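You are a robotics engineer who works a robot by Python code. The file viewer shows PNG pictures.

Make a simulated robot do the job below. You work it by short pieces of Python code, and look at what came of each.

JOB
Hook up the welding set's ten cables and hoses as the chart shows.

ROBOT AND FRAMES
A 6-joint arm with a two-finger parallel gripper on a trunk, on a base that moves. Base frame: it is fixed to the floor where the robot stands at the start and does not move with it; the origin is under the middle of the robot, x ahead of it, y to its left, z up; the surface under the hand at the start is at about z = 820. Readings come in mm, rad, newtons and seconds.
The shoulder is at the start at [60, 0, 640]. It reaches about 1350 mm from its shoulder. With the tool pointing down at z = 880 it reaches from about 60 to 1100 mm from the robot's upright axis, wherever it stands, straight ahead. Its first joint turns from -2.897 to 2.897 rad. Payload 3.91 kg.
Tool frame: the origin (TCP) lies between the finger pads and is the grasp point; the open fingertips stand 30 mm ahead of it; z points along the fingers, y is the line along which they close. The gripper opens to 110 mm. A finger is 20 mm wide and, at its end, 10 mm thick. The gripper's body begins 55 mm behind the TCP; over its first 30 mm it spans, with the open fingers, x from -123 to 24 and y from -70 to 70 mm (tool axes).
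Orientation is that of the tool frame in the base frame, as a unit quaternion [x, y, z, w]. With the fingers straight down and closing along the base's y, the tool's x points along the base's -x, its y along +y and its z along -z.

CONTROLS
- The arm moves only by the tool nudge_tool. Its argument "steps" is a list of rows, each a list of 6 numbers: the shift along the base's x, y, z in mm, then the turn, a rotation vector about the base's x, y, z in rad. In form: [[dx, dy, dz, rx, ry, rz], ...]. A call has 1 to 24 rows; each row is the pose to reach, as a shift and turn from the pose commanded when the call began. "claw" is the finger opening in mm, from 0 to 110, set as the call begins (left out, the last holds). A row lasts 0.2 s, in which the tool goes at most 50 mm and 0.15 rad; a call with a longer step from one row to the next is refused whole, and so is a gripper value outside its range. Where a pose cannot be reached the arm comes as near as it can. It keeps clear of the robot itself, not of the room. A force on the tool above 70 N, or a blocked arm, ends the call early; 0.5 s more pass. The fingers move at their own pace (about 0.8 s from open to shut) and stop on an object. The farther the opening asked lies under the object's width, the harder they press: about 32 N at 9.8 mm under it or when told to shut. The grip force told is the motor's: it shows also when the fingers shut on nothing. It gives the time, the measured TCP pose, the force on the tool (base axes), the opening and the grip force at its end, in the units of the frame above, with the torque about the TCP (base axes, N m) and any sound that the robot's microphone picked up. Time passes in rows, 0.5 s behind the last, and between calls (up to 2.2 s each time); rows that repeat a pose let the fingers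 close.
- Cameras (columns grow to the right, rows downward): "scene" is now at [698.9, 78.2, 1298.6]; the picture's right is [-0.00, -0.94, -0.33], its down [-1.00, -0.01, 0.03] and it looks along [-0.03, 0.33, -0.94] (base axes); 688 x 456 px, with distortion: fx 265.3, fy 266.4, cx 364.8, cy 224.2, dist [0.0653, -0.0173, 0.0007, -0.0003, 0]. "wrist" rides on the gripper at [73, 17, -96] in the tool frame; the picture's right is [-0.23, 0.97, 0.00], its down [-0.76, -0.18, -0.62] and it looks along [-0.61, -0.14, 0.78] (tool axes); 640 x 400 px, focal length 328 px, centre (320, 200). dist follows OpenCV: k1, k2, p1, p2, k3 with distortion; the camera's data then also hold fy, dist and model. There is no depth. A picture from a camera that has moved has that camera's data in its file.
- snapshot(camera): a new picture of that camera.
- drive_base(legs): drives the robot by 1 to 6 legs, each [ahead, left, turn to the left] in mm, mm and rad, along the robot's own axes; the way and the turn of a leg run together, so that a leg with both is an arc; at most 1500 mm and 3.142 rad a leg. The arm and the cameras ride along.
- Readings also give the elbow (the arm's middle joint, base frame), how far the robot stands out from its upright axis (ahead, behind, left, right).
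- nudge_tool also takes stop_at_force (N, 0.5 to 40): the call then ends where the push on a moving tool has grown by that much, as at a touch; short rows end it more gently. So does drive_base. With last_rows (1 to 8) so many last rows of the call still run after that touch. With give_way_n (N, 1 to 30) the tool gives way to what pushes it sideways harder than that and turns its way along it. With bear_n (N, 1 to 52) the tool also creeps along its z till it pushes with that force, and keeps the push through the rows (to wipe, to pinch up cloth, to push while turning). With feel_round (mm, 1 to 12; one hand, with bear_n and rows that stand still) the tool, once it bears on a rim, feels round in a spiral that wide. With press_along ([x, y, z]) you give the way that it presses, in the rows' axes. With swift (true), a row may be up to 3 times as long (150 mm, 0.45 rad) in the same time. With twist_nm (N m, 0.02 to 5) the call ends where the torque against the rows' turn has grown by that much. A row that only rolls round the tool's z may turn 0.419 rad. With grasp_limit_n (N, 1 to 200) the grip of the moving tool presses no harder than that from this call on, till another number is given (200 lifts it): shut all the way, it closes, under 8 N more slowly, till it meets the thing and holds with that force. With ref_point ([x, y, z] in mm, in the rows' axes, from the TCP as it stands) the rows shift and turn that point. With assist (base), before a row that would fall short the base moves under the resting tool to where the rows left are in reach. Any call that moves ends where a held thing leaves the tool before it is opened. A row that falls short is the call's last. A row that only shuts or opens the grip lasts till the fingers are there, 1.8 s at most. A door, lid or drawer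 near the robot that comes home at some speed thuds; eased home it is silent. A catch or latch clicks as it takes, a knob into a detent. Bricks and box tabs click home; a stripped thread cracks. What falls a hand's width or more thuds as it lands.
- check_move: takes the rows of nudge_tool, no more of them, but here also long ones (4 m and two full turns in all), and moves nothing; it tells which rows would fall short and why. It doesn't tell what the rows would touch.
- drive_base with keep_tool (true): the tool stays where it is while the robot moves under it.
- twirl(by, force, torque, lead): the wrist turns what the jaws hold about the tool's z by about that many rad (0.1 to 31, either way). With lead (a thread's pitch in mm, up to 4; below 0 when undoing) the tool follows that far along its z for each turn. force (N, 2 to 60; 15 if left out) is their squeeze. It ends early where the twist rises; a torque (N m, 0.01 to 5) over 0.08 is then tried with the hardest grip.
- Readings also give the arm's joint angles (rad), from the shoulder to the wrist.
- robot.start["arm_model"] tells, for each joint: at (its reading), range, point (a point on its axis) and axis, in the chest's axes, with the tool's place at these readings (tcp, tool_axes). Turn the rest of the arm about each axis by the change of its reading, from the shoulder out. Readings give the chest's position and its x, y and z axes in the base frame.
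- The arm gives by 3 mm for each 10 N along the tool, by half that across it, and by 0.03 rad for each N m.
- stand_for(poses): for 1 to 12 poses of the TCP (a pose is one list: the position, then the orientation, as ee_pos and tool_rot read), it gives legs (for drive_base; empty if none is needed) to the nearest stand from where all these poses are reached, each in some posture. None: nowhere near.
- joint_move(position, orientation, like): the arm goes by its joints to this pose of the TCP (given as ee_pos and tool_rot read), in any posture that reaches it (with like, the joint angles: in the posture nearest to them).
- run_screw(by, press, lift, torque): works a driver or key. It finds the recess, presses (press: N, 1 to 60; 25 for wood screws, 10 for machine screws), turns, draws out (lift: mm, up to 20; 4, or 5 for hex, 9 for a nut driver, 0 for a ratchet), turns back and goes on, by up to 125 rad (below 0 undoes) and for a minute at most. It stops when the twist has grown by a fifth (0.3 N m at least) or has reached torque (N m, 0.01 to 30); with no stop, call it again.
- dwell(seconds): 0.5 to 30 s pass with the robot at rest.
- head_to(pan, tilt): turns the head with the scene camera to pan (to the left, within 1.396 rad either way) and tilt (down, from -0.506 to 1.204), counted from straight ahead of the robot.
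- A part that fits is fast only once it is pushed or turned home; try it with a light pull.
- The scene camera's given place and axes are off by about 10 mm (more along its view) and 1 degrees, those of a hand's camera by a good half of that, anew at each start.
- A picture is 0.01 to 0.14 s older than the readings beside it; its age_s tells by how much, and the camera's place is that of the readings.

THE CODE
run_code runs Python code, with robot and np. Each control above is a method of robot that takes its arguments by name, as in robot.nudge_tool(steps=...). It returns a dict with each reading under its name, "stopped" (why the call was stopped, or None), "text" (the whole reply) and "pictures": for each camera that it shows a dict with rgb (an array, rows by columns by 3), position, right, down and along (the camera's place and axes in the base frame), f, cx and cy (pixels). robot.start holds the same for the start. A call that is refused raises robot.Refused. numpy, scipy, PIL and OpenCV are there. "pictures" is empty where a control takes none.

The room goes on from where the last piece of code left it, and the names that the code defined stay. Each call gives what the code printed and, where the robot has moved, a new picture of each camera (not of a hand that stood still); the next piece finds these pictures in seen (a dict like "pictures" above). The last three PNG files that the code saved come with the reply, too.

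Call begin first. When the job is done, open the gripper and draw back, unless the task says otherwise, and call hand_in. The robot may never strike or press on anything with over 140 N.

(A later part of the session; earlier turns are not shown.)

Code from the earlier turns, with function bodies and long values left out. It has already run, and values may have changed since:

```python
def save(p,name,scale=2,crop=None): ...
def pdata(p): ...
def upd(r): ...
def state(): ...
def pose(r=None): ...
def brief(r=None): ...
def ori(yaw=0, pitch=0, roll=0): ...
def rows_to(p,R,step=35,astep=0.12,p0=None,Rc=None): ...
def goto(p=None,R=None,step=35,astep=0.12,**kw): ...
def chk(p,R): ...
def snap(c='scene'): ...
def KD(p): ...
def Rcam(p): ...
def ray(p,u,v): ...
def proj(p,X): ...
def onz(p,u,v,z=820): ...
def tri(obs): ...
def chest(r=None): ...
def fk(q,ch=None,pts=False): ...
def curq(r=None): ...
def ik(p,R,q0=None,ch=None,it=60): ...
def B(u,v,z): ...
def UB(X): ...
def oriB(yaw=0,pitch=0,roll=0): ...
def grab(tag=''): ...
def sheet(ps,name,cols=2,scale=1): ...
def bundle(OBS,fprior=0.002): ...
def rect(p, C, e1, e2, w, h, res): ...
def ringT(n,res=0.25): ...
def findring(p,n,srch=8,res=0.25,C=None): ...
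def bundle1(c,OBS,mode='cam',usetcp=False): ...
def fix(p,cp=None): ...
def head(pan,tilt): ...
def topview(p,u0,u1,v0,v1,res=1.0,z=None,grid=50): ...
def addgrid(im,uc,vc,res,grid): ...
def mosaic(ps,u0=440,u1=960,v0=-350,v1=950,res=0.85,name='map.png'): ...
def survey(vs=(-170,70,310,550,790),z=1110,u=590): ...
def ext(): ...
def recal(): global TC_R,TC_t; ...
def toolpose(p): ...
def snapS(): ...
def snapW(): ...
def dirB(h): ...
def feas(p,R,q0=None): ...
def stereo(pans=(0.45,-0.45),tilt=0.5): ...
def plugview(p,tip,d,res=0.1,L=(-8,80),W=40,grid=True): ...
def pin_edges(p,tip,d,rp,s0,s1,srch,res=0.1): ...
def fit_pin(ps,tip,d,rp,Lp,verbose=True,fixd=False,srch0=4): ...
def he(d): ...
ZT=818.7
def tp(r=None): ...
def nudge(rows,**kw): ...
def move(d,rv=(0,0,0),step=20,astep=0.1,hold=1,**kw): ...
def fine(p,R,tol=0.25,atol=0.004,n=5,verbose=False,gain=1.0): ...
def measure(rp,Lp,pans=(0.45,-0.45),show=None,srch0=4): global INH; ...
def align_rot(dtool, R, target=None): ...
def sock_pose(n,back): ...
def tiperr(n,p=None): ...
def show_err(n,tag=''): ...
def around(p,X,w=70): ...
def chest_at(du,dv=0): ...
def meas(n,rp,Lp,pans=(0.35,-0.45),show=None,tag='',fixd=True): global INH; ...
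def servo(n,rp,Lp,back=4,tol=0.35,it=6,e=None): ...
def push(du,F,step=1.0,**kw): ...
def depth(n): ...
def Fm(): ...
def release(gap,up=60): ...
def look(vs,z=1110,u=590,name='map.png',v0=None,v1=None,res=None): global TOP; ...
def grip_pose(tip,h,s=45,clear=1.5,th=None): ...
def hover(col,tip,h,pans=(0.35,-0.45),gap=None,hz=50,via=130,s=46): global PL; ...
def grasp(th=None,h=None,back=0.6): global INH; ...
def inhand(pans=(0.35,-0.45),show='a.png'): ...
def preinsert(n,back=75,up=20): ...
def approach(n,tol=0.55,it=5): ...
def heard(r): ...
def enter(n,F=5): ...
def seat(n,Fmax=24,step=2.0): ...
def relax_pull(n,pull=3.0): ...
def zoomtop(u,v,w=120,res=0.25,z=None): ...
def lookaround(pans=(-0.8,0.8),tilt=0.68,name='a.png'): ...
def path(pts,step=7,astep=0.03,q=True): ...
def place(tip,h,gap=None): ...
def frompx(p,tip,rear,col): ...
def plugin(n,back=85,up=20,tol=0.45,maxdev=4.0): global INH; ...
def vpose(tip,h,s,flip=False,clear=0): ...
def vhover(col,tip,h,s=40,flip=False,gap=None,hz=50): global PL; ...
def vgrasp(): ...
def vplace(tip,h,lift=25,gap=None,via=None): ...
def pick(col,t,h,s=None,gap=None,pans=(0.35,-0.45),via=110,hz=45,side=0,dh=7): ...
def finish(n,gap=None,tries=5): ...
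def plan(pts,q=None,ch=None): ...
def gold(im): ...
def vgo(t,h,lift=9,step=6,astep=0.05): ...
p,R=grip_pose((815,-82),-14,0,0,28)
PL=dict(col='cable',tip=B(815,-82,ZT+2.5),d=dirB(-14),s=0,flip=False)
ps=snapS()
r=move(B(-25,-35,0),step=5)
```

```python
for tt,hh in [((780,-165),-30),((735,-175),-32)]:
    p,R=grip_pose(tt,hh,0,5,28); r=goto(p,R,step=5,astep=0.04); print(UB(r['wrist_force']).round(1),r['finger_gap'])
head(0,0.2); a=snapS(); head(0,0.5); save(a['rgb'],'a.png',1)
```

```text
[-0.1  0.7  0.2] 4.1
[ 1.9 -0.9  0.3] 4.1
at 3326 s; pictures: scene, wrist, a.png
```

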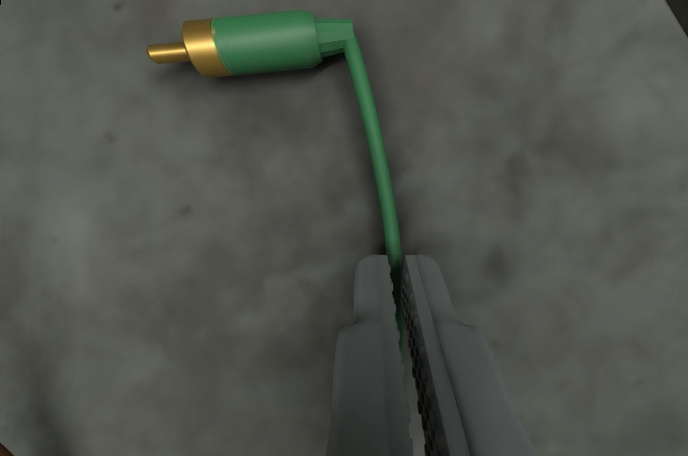

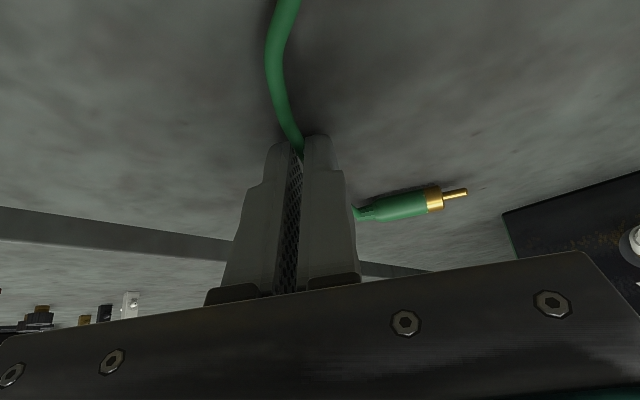

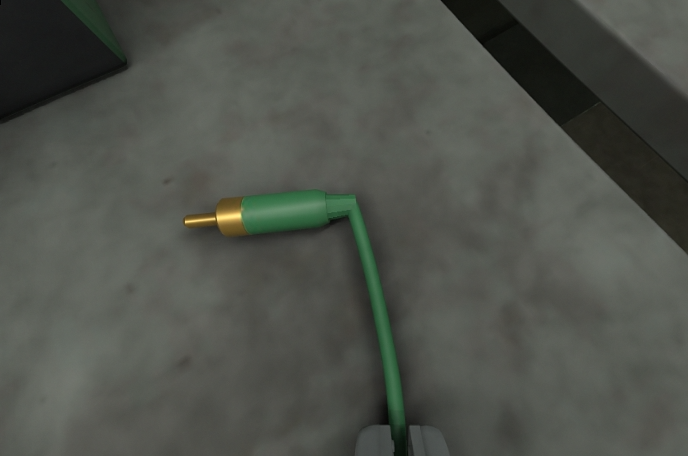

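```python
r=move([0,0,-6],step=2,hold=0,stop_at_force=3); move([0,0,0.6],hold=0)
nudge([[0]*6]*5,claw=14); move([0,0,25],step=6,hold=0); move([0,0,100],step=20)
look([-160],z=1130,u=620,v0=-330,v1=280)
```

```text
STOPPED: stopped in row 3: the force on the tool changed by as much as was asked; the commanded pose now lies on the row's line, as far along as the tool got
at 3337 s; pictures: scene, wrist, map.png
```

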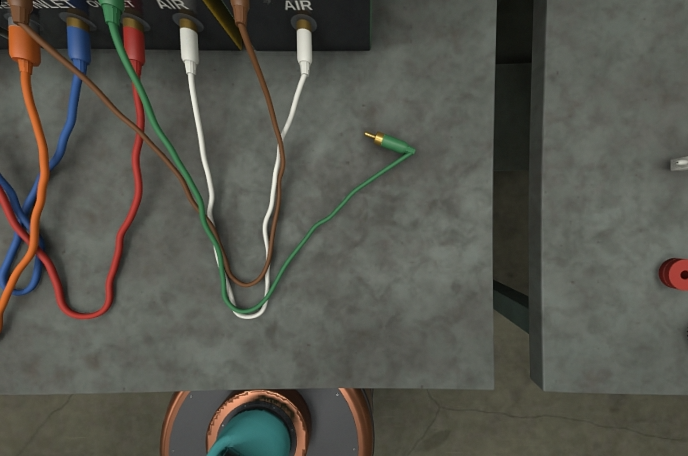

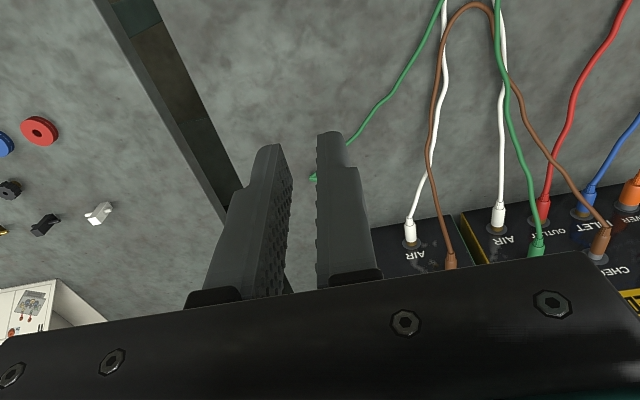

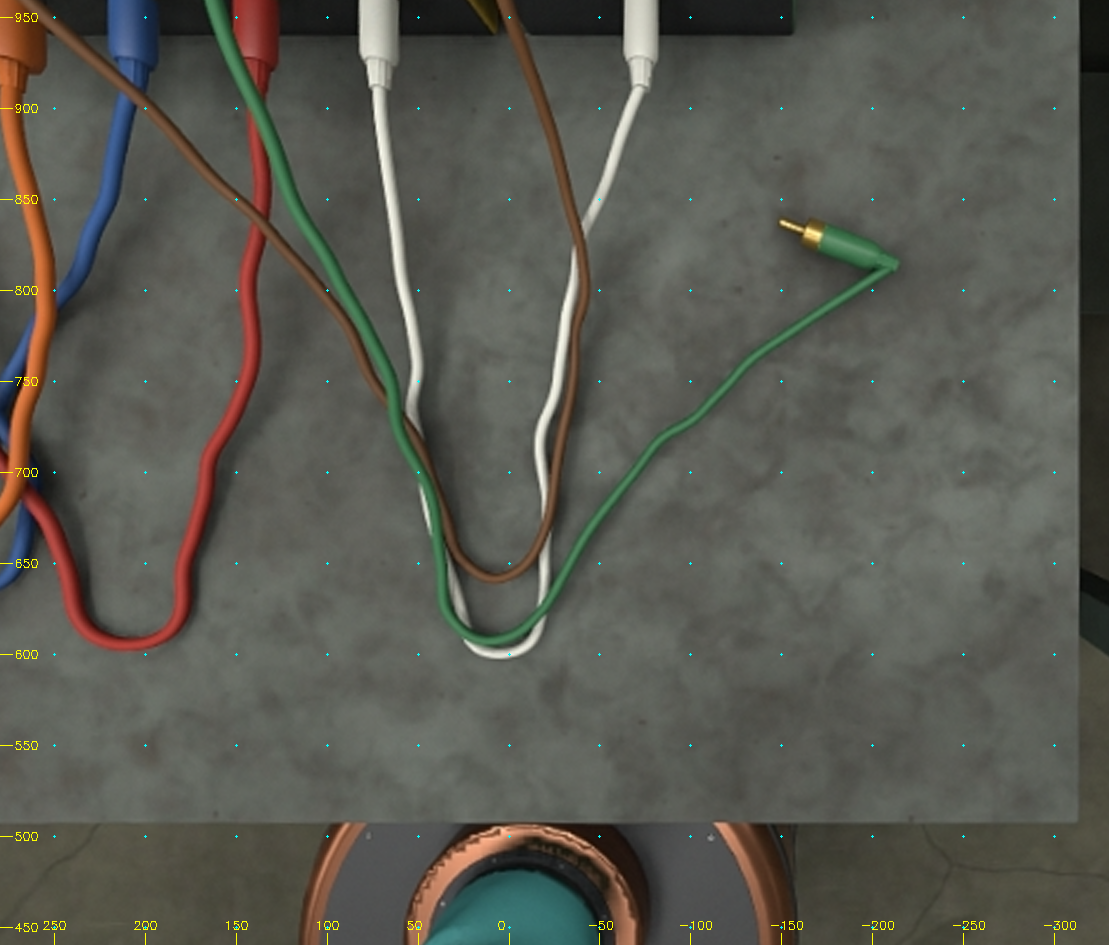

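```python
t,h=frompx(seen['scene'],(365,133),(415,151.5),'green'); print(t,h)
goto(B(720,-190,1050),oriB(40,30))
pick('green',t,h,s=39.5,gap=23)
move(B(0,0,15),step=4); move(B(0,0,55),step=7); print(UB(pose()[0]))
```

```text
tip [ 837.1 -149.7  826.7] heading 69.4 len 68.9
[ 837.137 -149.75 ] 69.3928575269059
feasible True [ 0.68  0.36  1.66  0.77  1.48 -2.1 ] True [ 0.67  0.31  1.52  0.77  1.61 -1.97]
pin tip [ 837.47 -148.56  826.61] head 69.7 elev -0.6 res 0.1 w [5.14, 5.06, 5.01] n [17, 15, 16]
STOPPED: stopped in row 16: the force on the tool changed by as much as was asked; the commanded pose now lies on the row's line, as far along as the tool got
touch dz 1.5 lateral 0.2 F [-0.9, 1.0, 1.3]
gap 14.2 gf 32.0 F [0.8, -0.3, 2.6]
expected in hand [-21.2   1.4  56. ] [-0.682  0.     0.731]
[ 820.499 -199.104  918.1  ]
at 3357 s; pictures: scene, wrist, a.png
```

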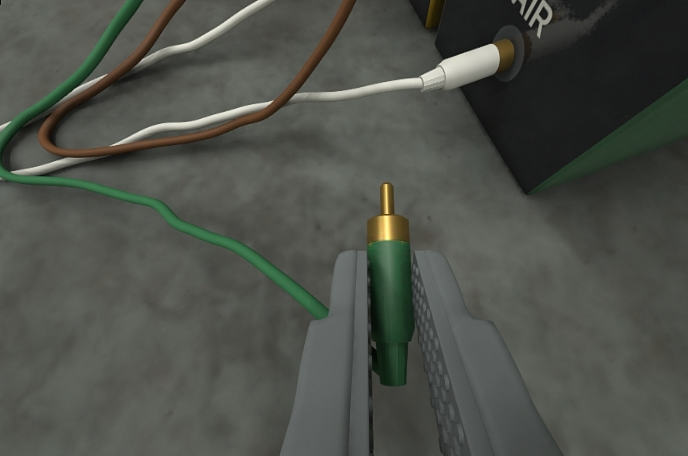

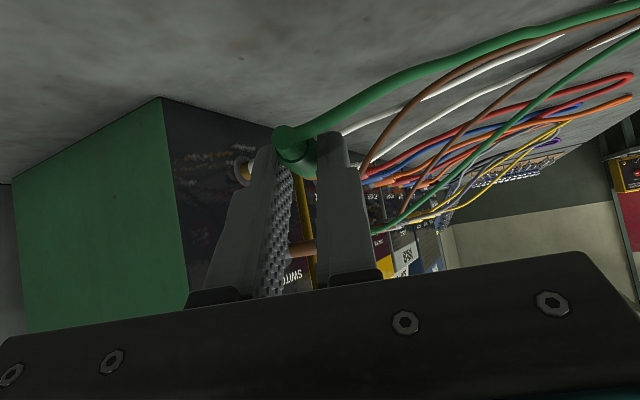

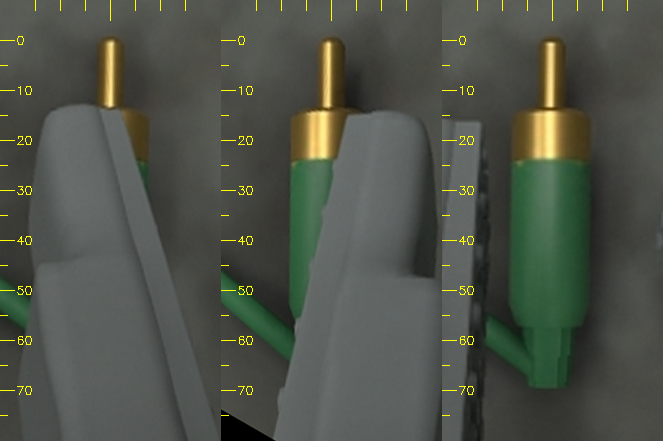

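```python
path([(810,-195,970,35,47),(808,-160,985,0,47)])
ok=plugin('sGAS',back=65,up=15,tol=0.6,maxdev=5); print(ok)
```

```text
(810, -195, 970, 35, 47) F [ 0.   0.7 -0.3] gap 14.2 []
(808, -160, 985, 0, 47) F [-0.5 -0.5  0.2] gap 14.2 []
feasible True [ 0.47 -0.03  1.92  0.63  0.58 -0.88]
pos [830.3, 14.6, 980.4] rot [-0.071, 0.915, 0.031, 0.396] F [-0.6, 0.2, -0.6] M [-0.02, -0.01, 0.0] gap 14.2 gf 31.8 stop None q [0.469, -0.037, 0.0, 1.895, 0.604, 0.607, -0.84] {}
pin tip [ 877.71 -116.87  957.57] head 0.3 elev -0.6 res 0.11 w [5.18, 5.14, 5.07] n [15, 15, 15]
in hand [-20.91   0.95  55.8 ] [-0.678  0.007  0.735]
dir dev 0.5
 sGAS tip-sock [-13.35  -0.12  -0.64] ang -0.3 -0.0 inhand [-21.    1.1  56.1] F [-0.1 -0.1  0.4]
 sGAS tip-sock [-4.24 -0.59 -1.51] ang -0.4 -0.0 inhand [-20.7   1.1  56.4] F [-0.3  0.  -0.3]
 sGAS tip-sock [-4.7   0.44  0.87] ang -0.2 -0.0 inhand [-20.8   0.5  55.6] F [ 0.7  0.5 -1.7]
 sGAS tip-sock [-4.86 -0.43 -0.37] ang -0.2 -0.0 inhand [-20.9   0.5  55.6] F [-0.6  0.1 -0.9]
enter: depth [4.5 0.1 0.2] F [-3.2  0.9 -0.8] []
seat 6.3/3N 8.4/5N 9.7/8N 10.8/12N 13.3/11N 14.5/10N['heard: snap'] 15.2/14N lat [-0.   0.1] F [-14.3   3.2  -2.7]
pull [ 3.2 -0.4  0.1] depth before/after 15.2 15.2
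done 20 sGAS
True
at 3412 s; pictures: scene, wrist, a.png
```

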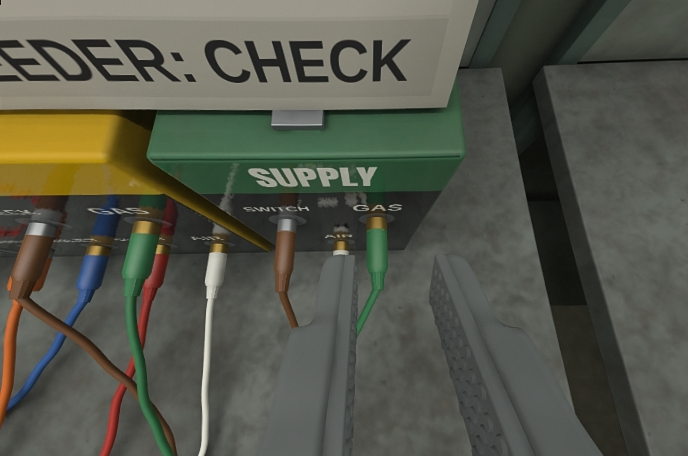

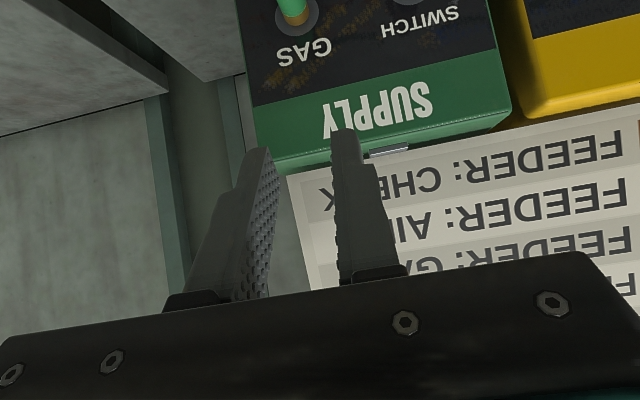

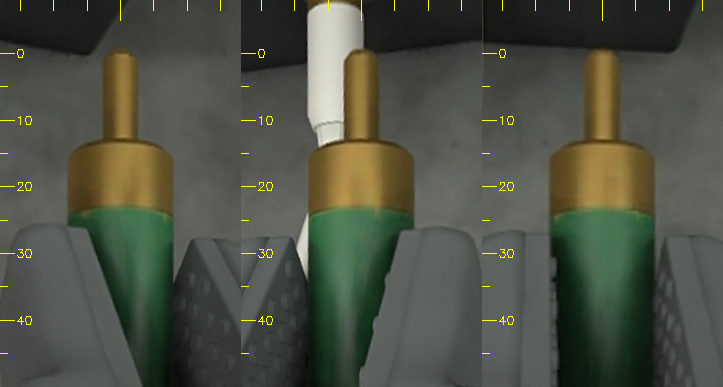

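```python
move(B(-70,0,0))
shots=[]
for v in (-60,150,380,560,760):
    p=B(775,v,1030); R=oriB(0,47)
    if not feas(p,R)[0]: print('no',v); continue
    goto(p,R,step=25); head(0,0.4); shots.append(snapS())
sheet(shots[:2],'a.png',2,1.2); sheet(shots[2:4],'b.png',2,1.2); sheet(shots[4:],'c.png',1,1.3)
```

```text
at 3427 s; pictures: scene, wrist, a.png, b.png, c.png
```

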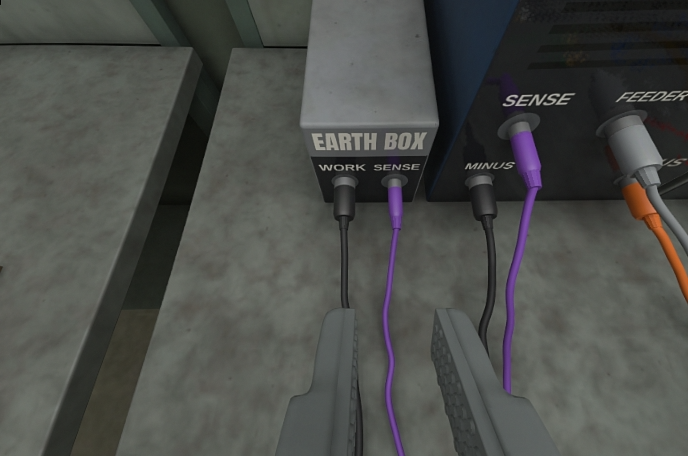

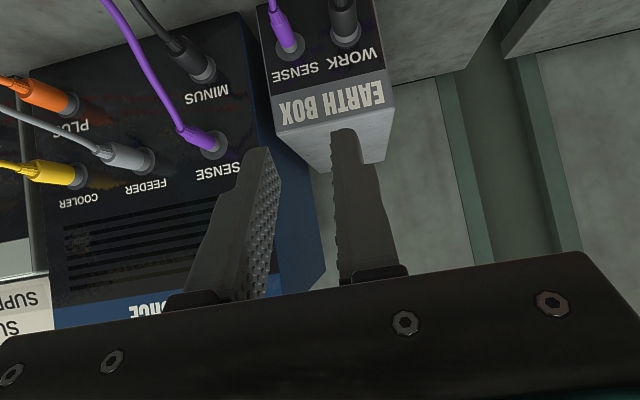

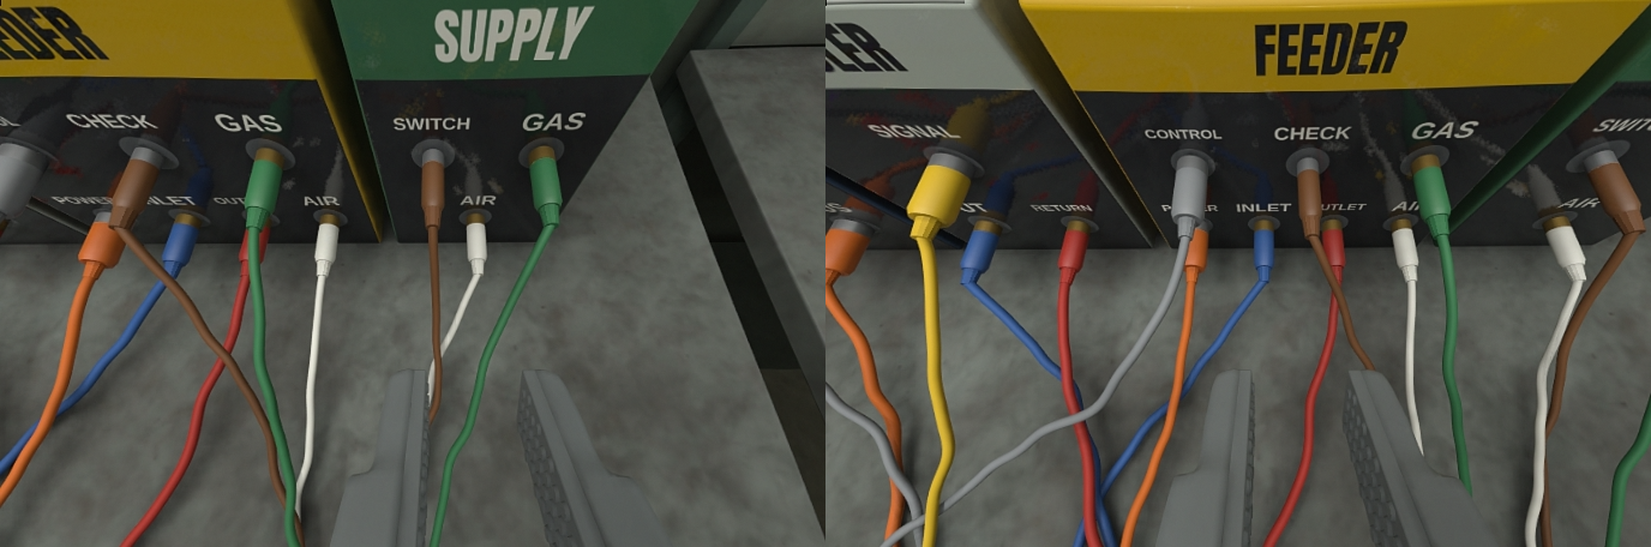

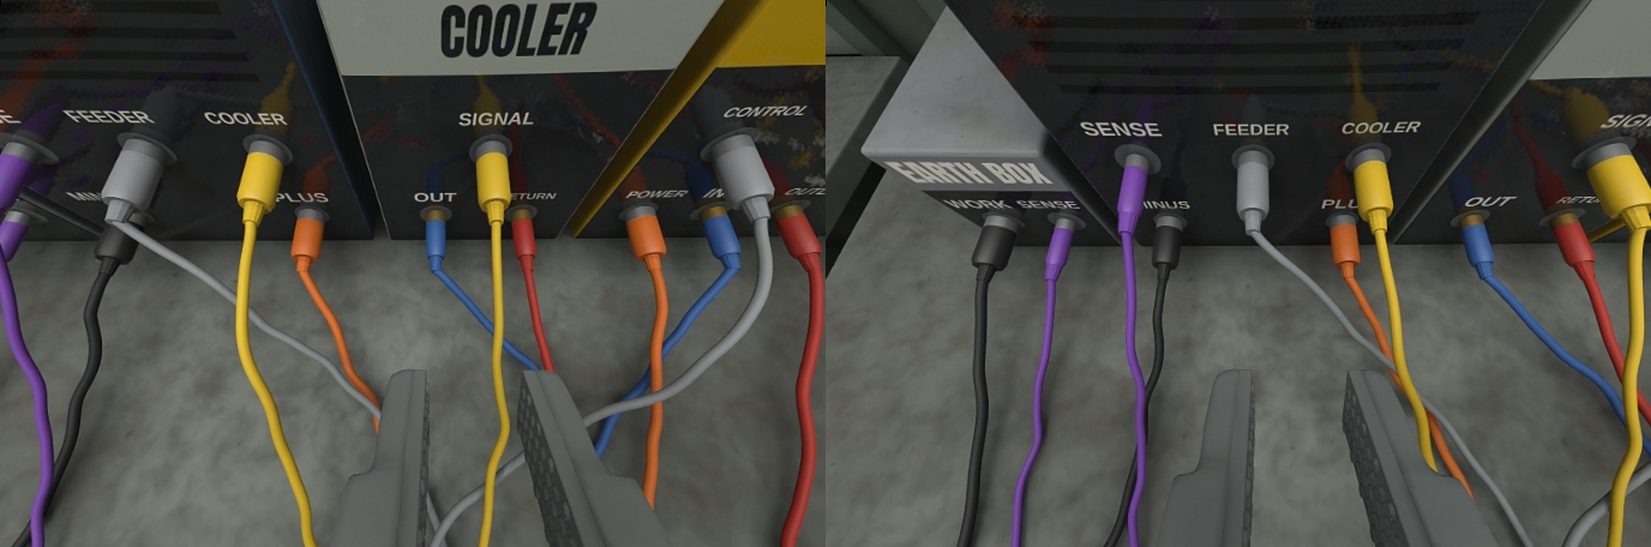

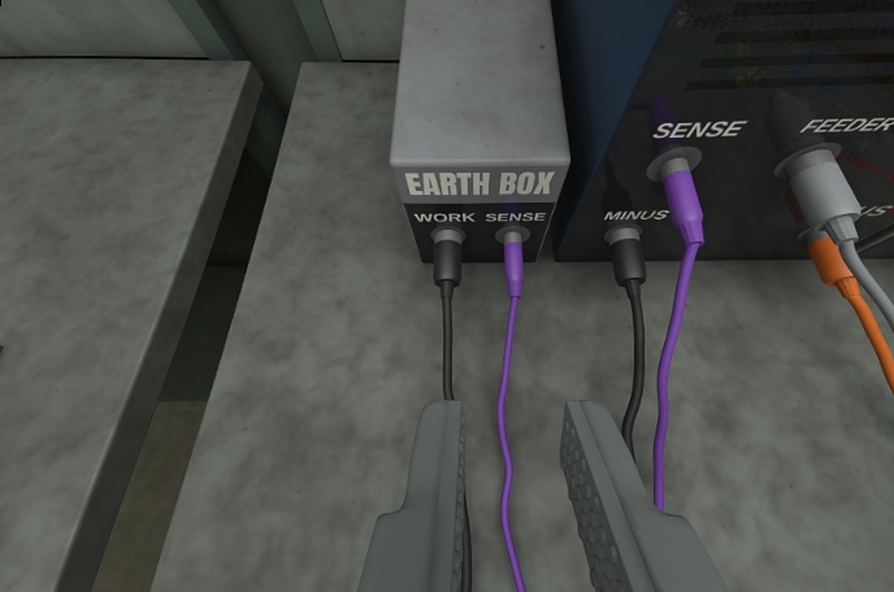

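```python
goto(B(660,500,1100),oriB(0,47),step=25)
p=B(640,150,1200); R=oriB(0,75); print(feas(p,R))
goto(p,R,step=25); head(0,0.1); a=snapS()
save(a['rgb'],'a.png',2)
```

```text
(True, array([-0.051, -0.543,  2.048, -0.177,  0.334,  0.184]))
at 3435 s; pictures: scene, wrist, a.png
```

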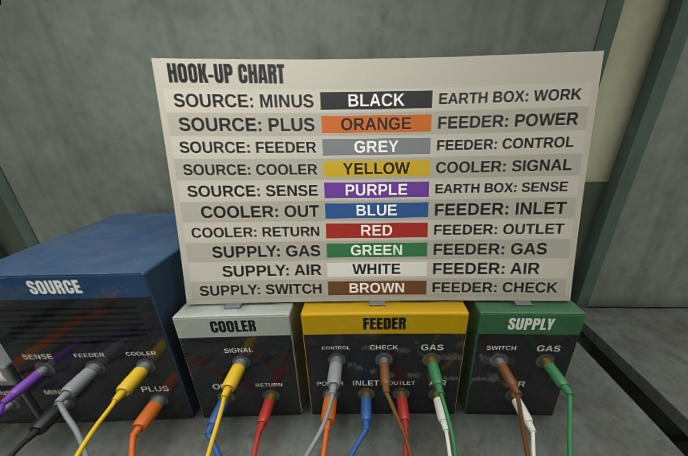

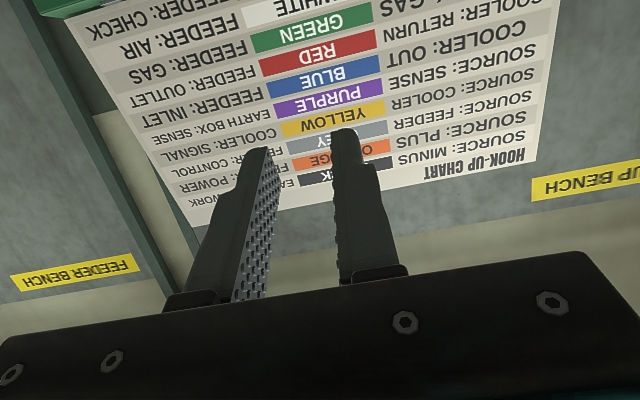

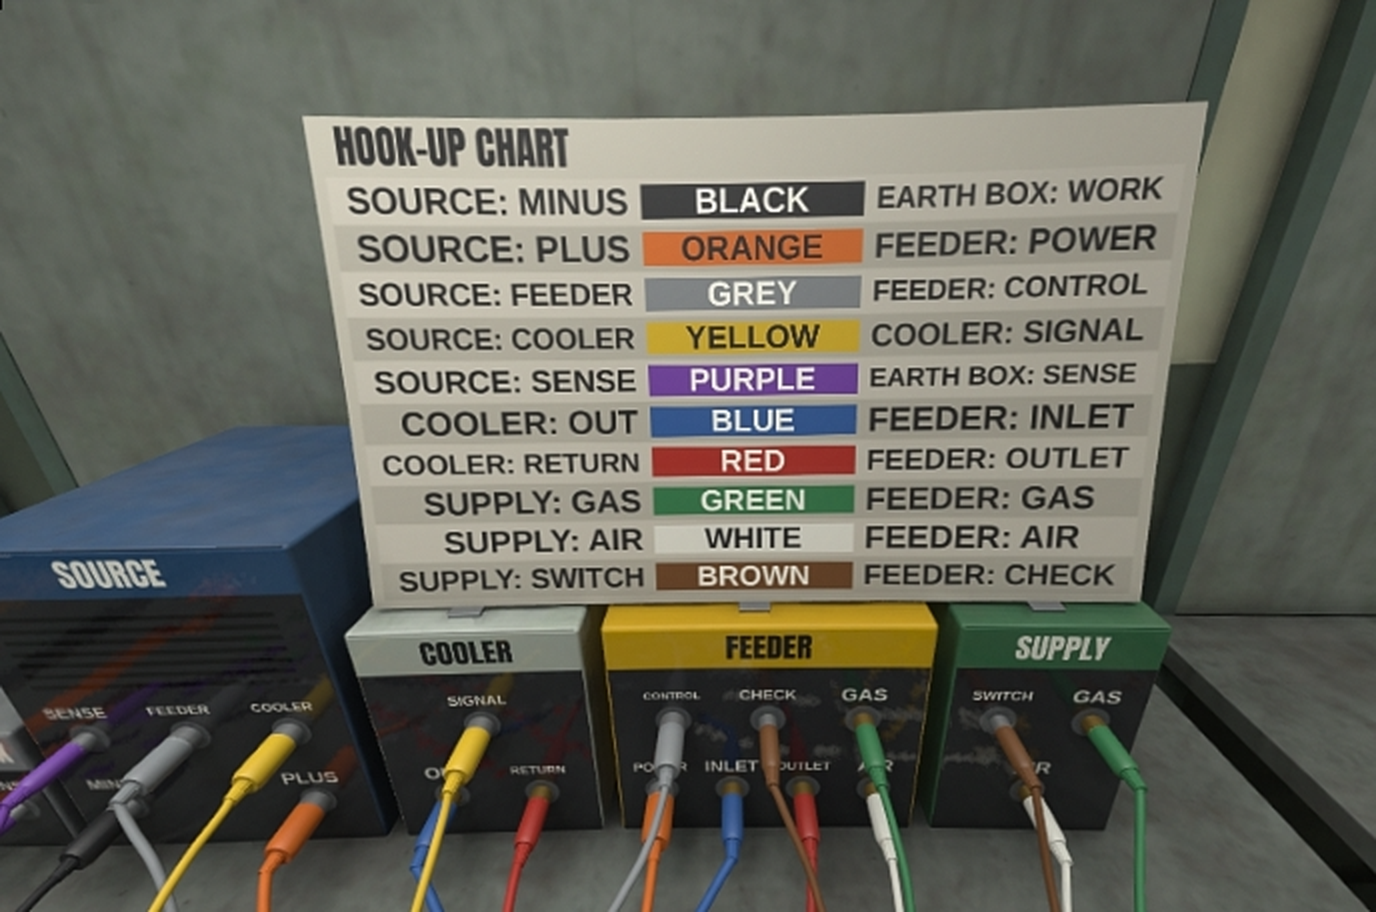

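```python
goto(B(560,320,1250),oriB(0,20),step=25,claw=90); head(0,0.1)
robot.dwell(seconds=5)
a=snapS(); save(a['rgb'],'a.png',2)
```

```text
at 3442 s; pictures: scene, wrist, a.png
```

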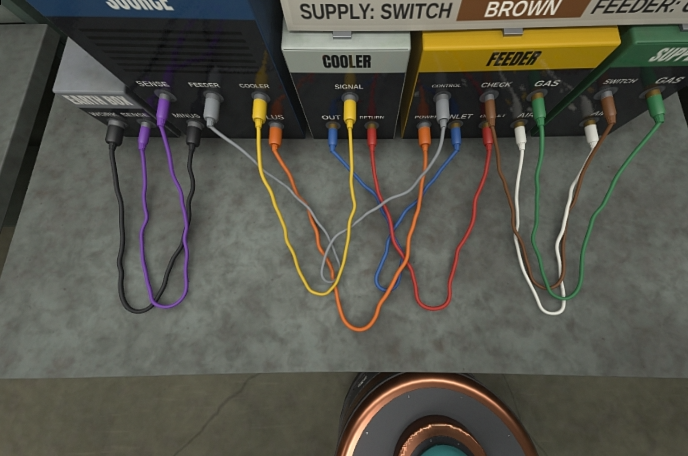

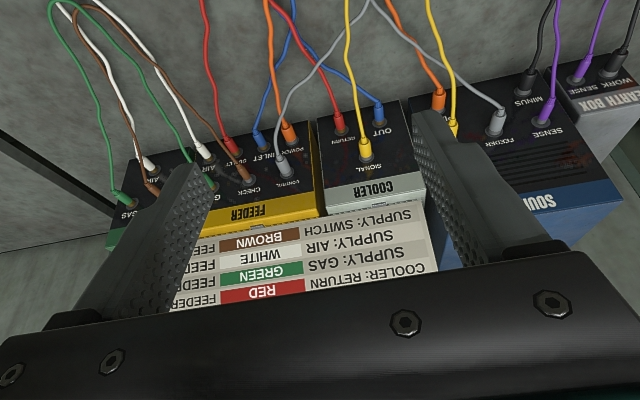

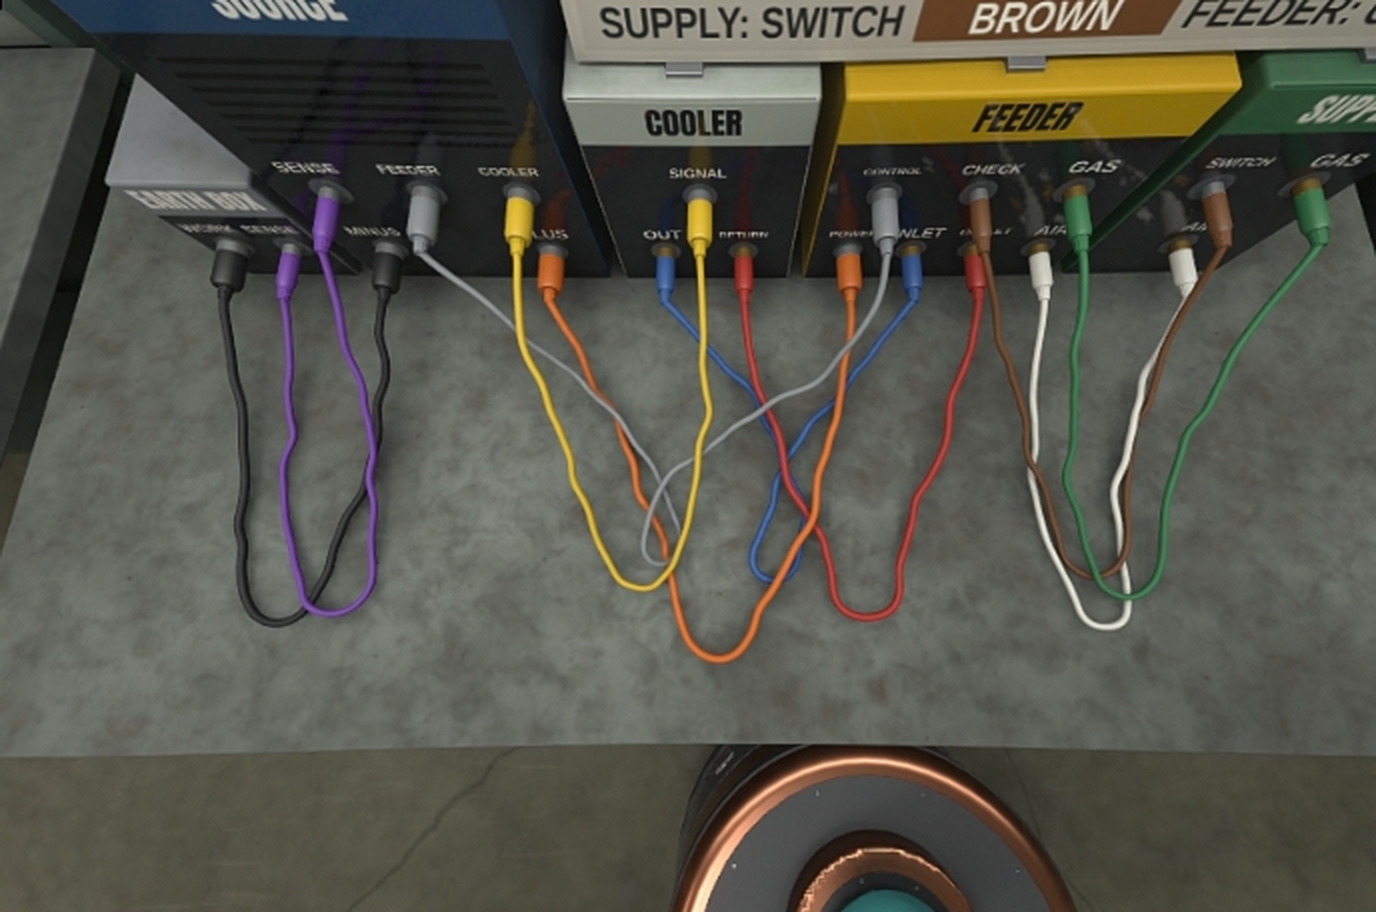

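Request:
hand_in()

```text
Handed in.
```

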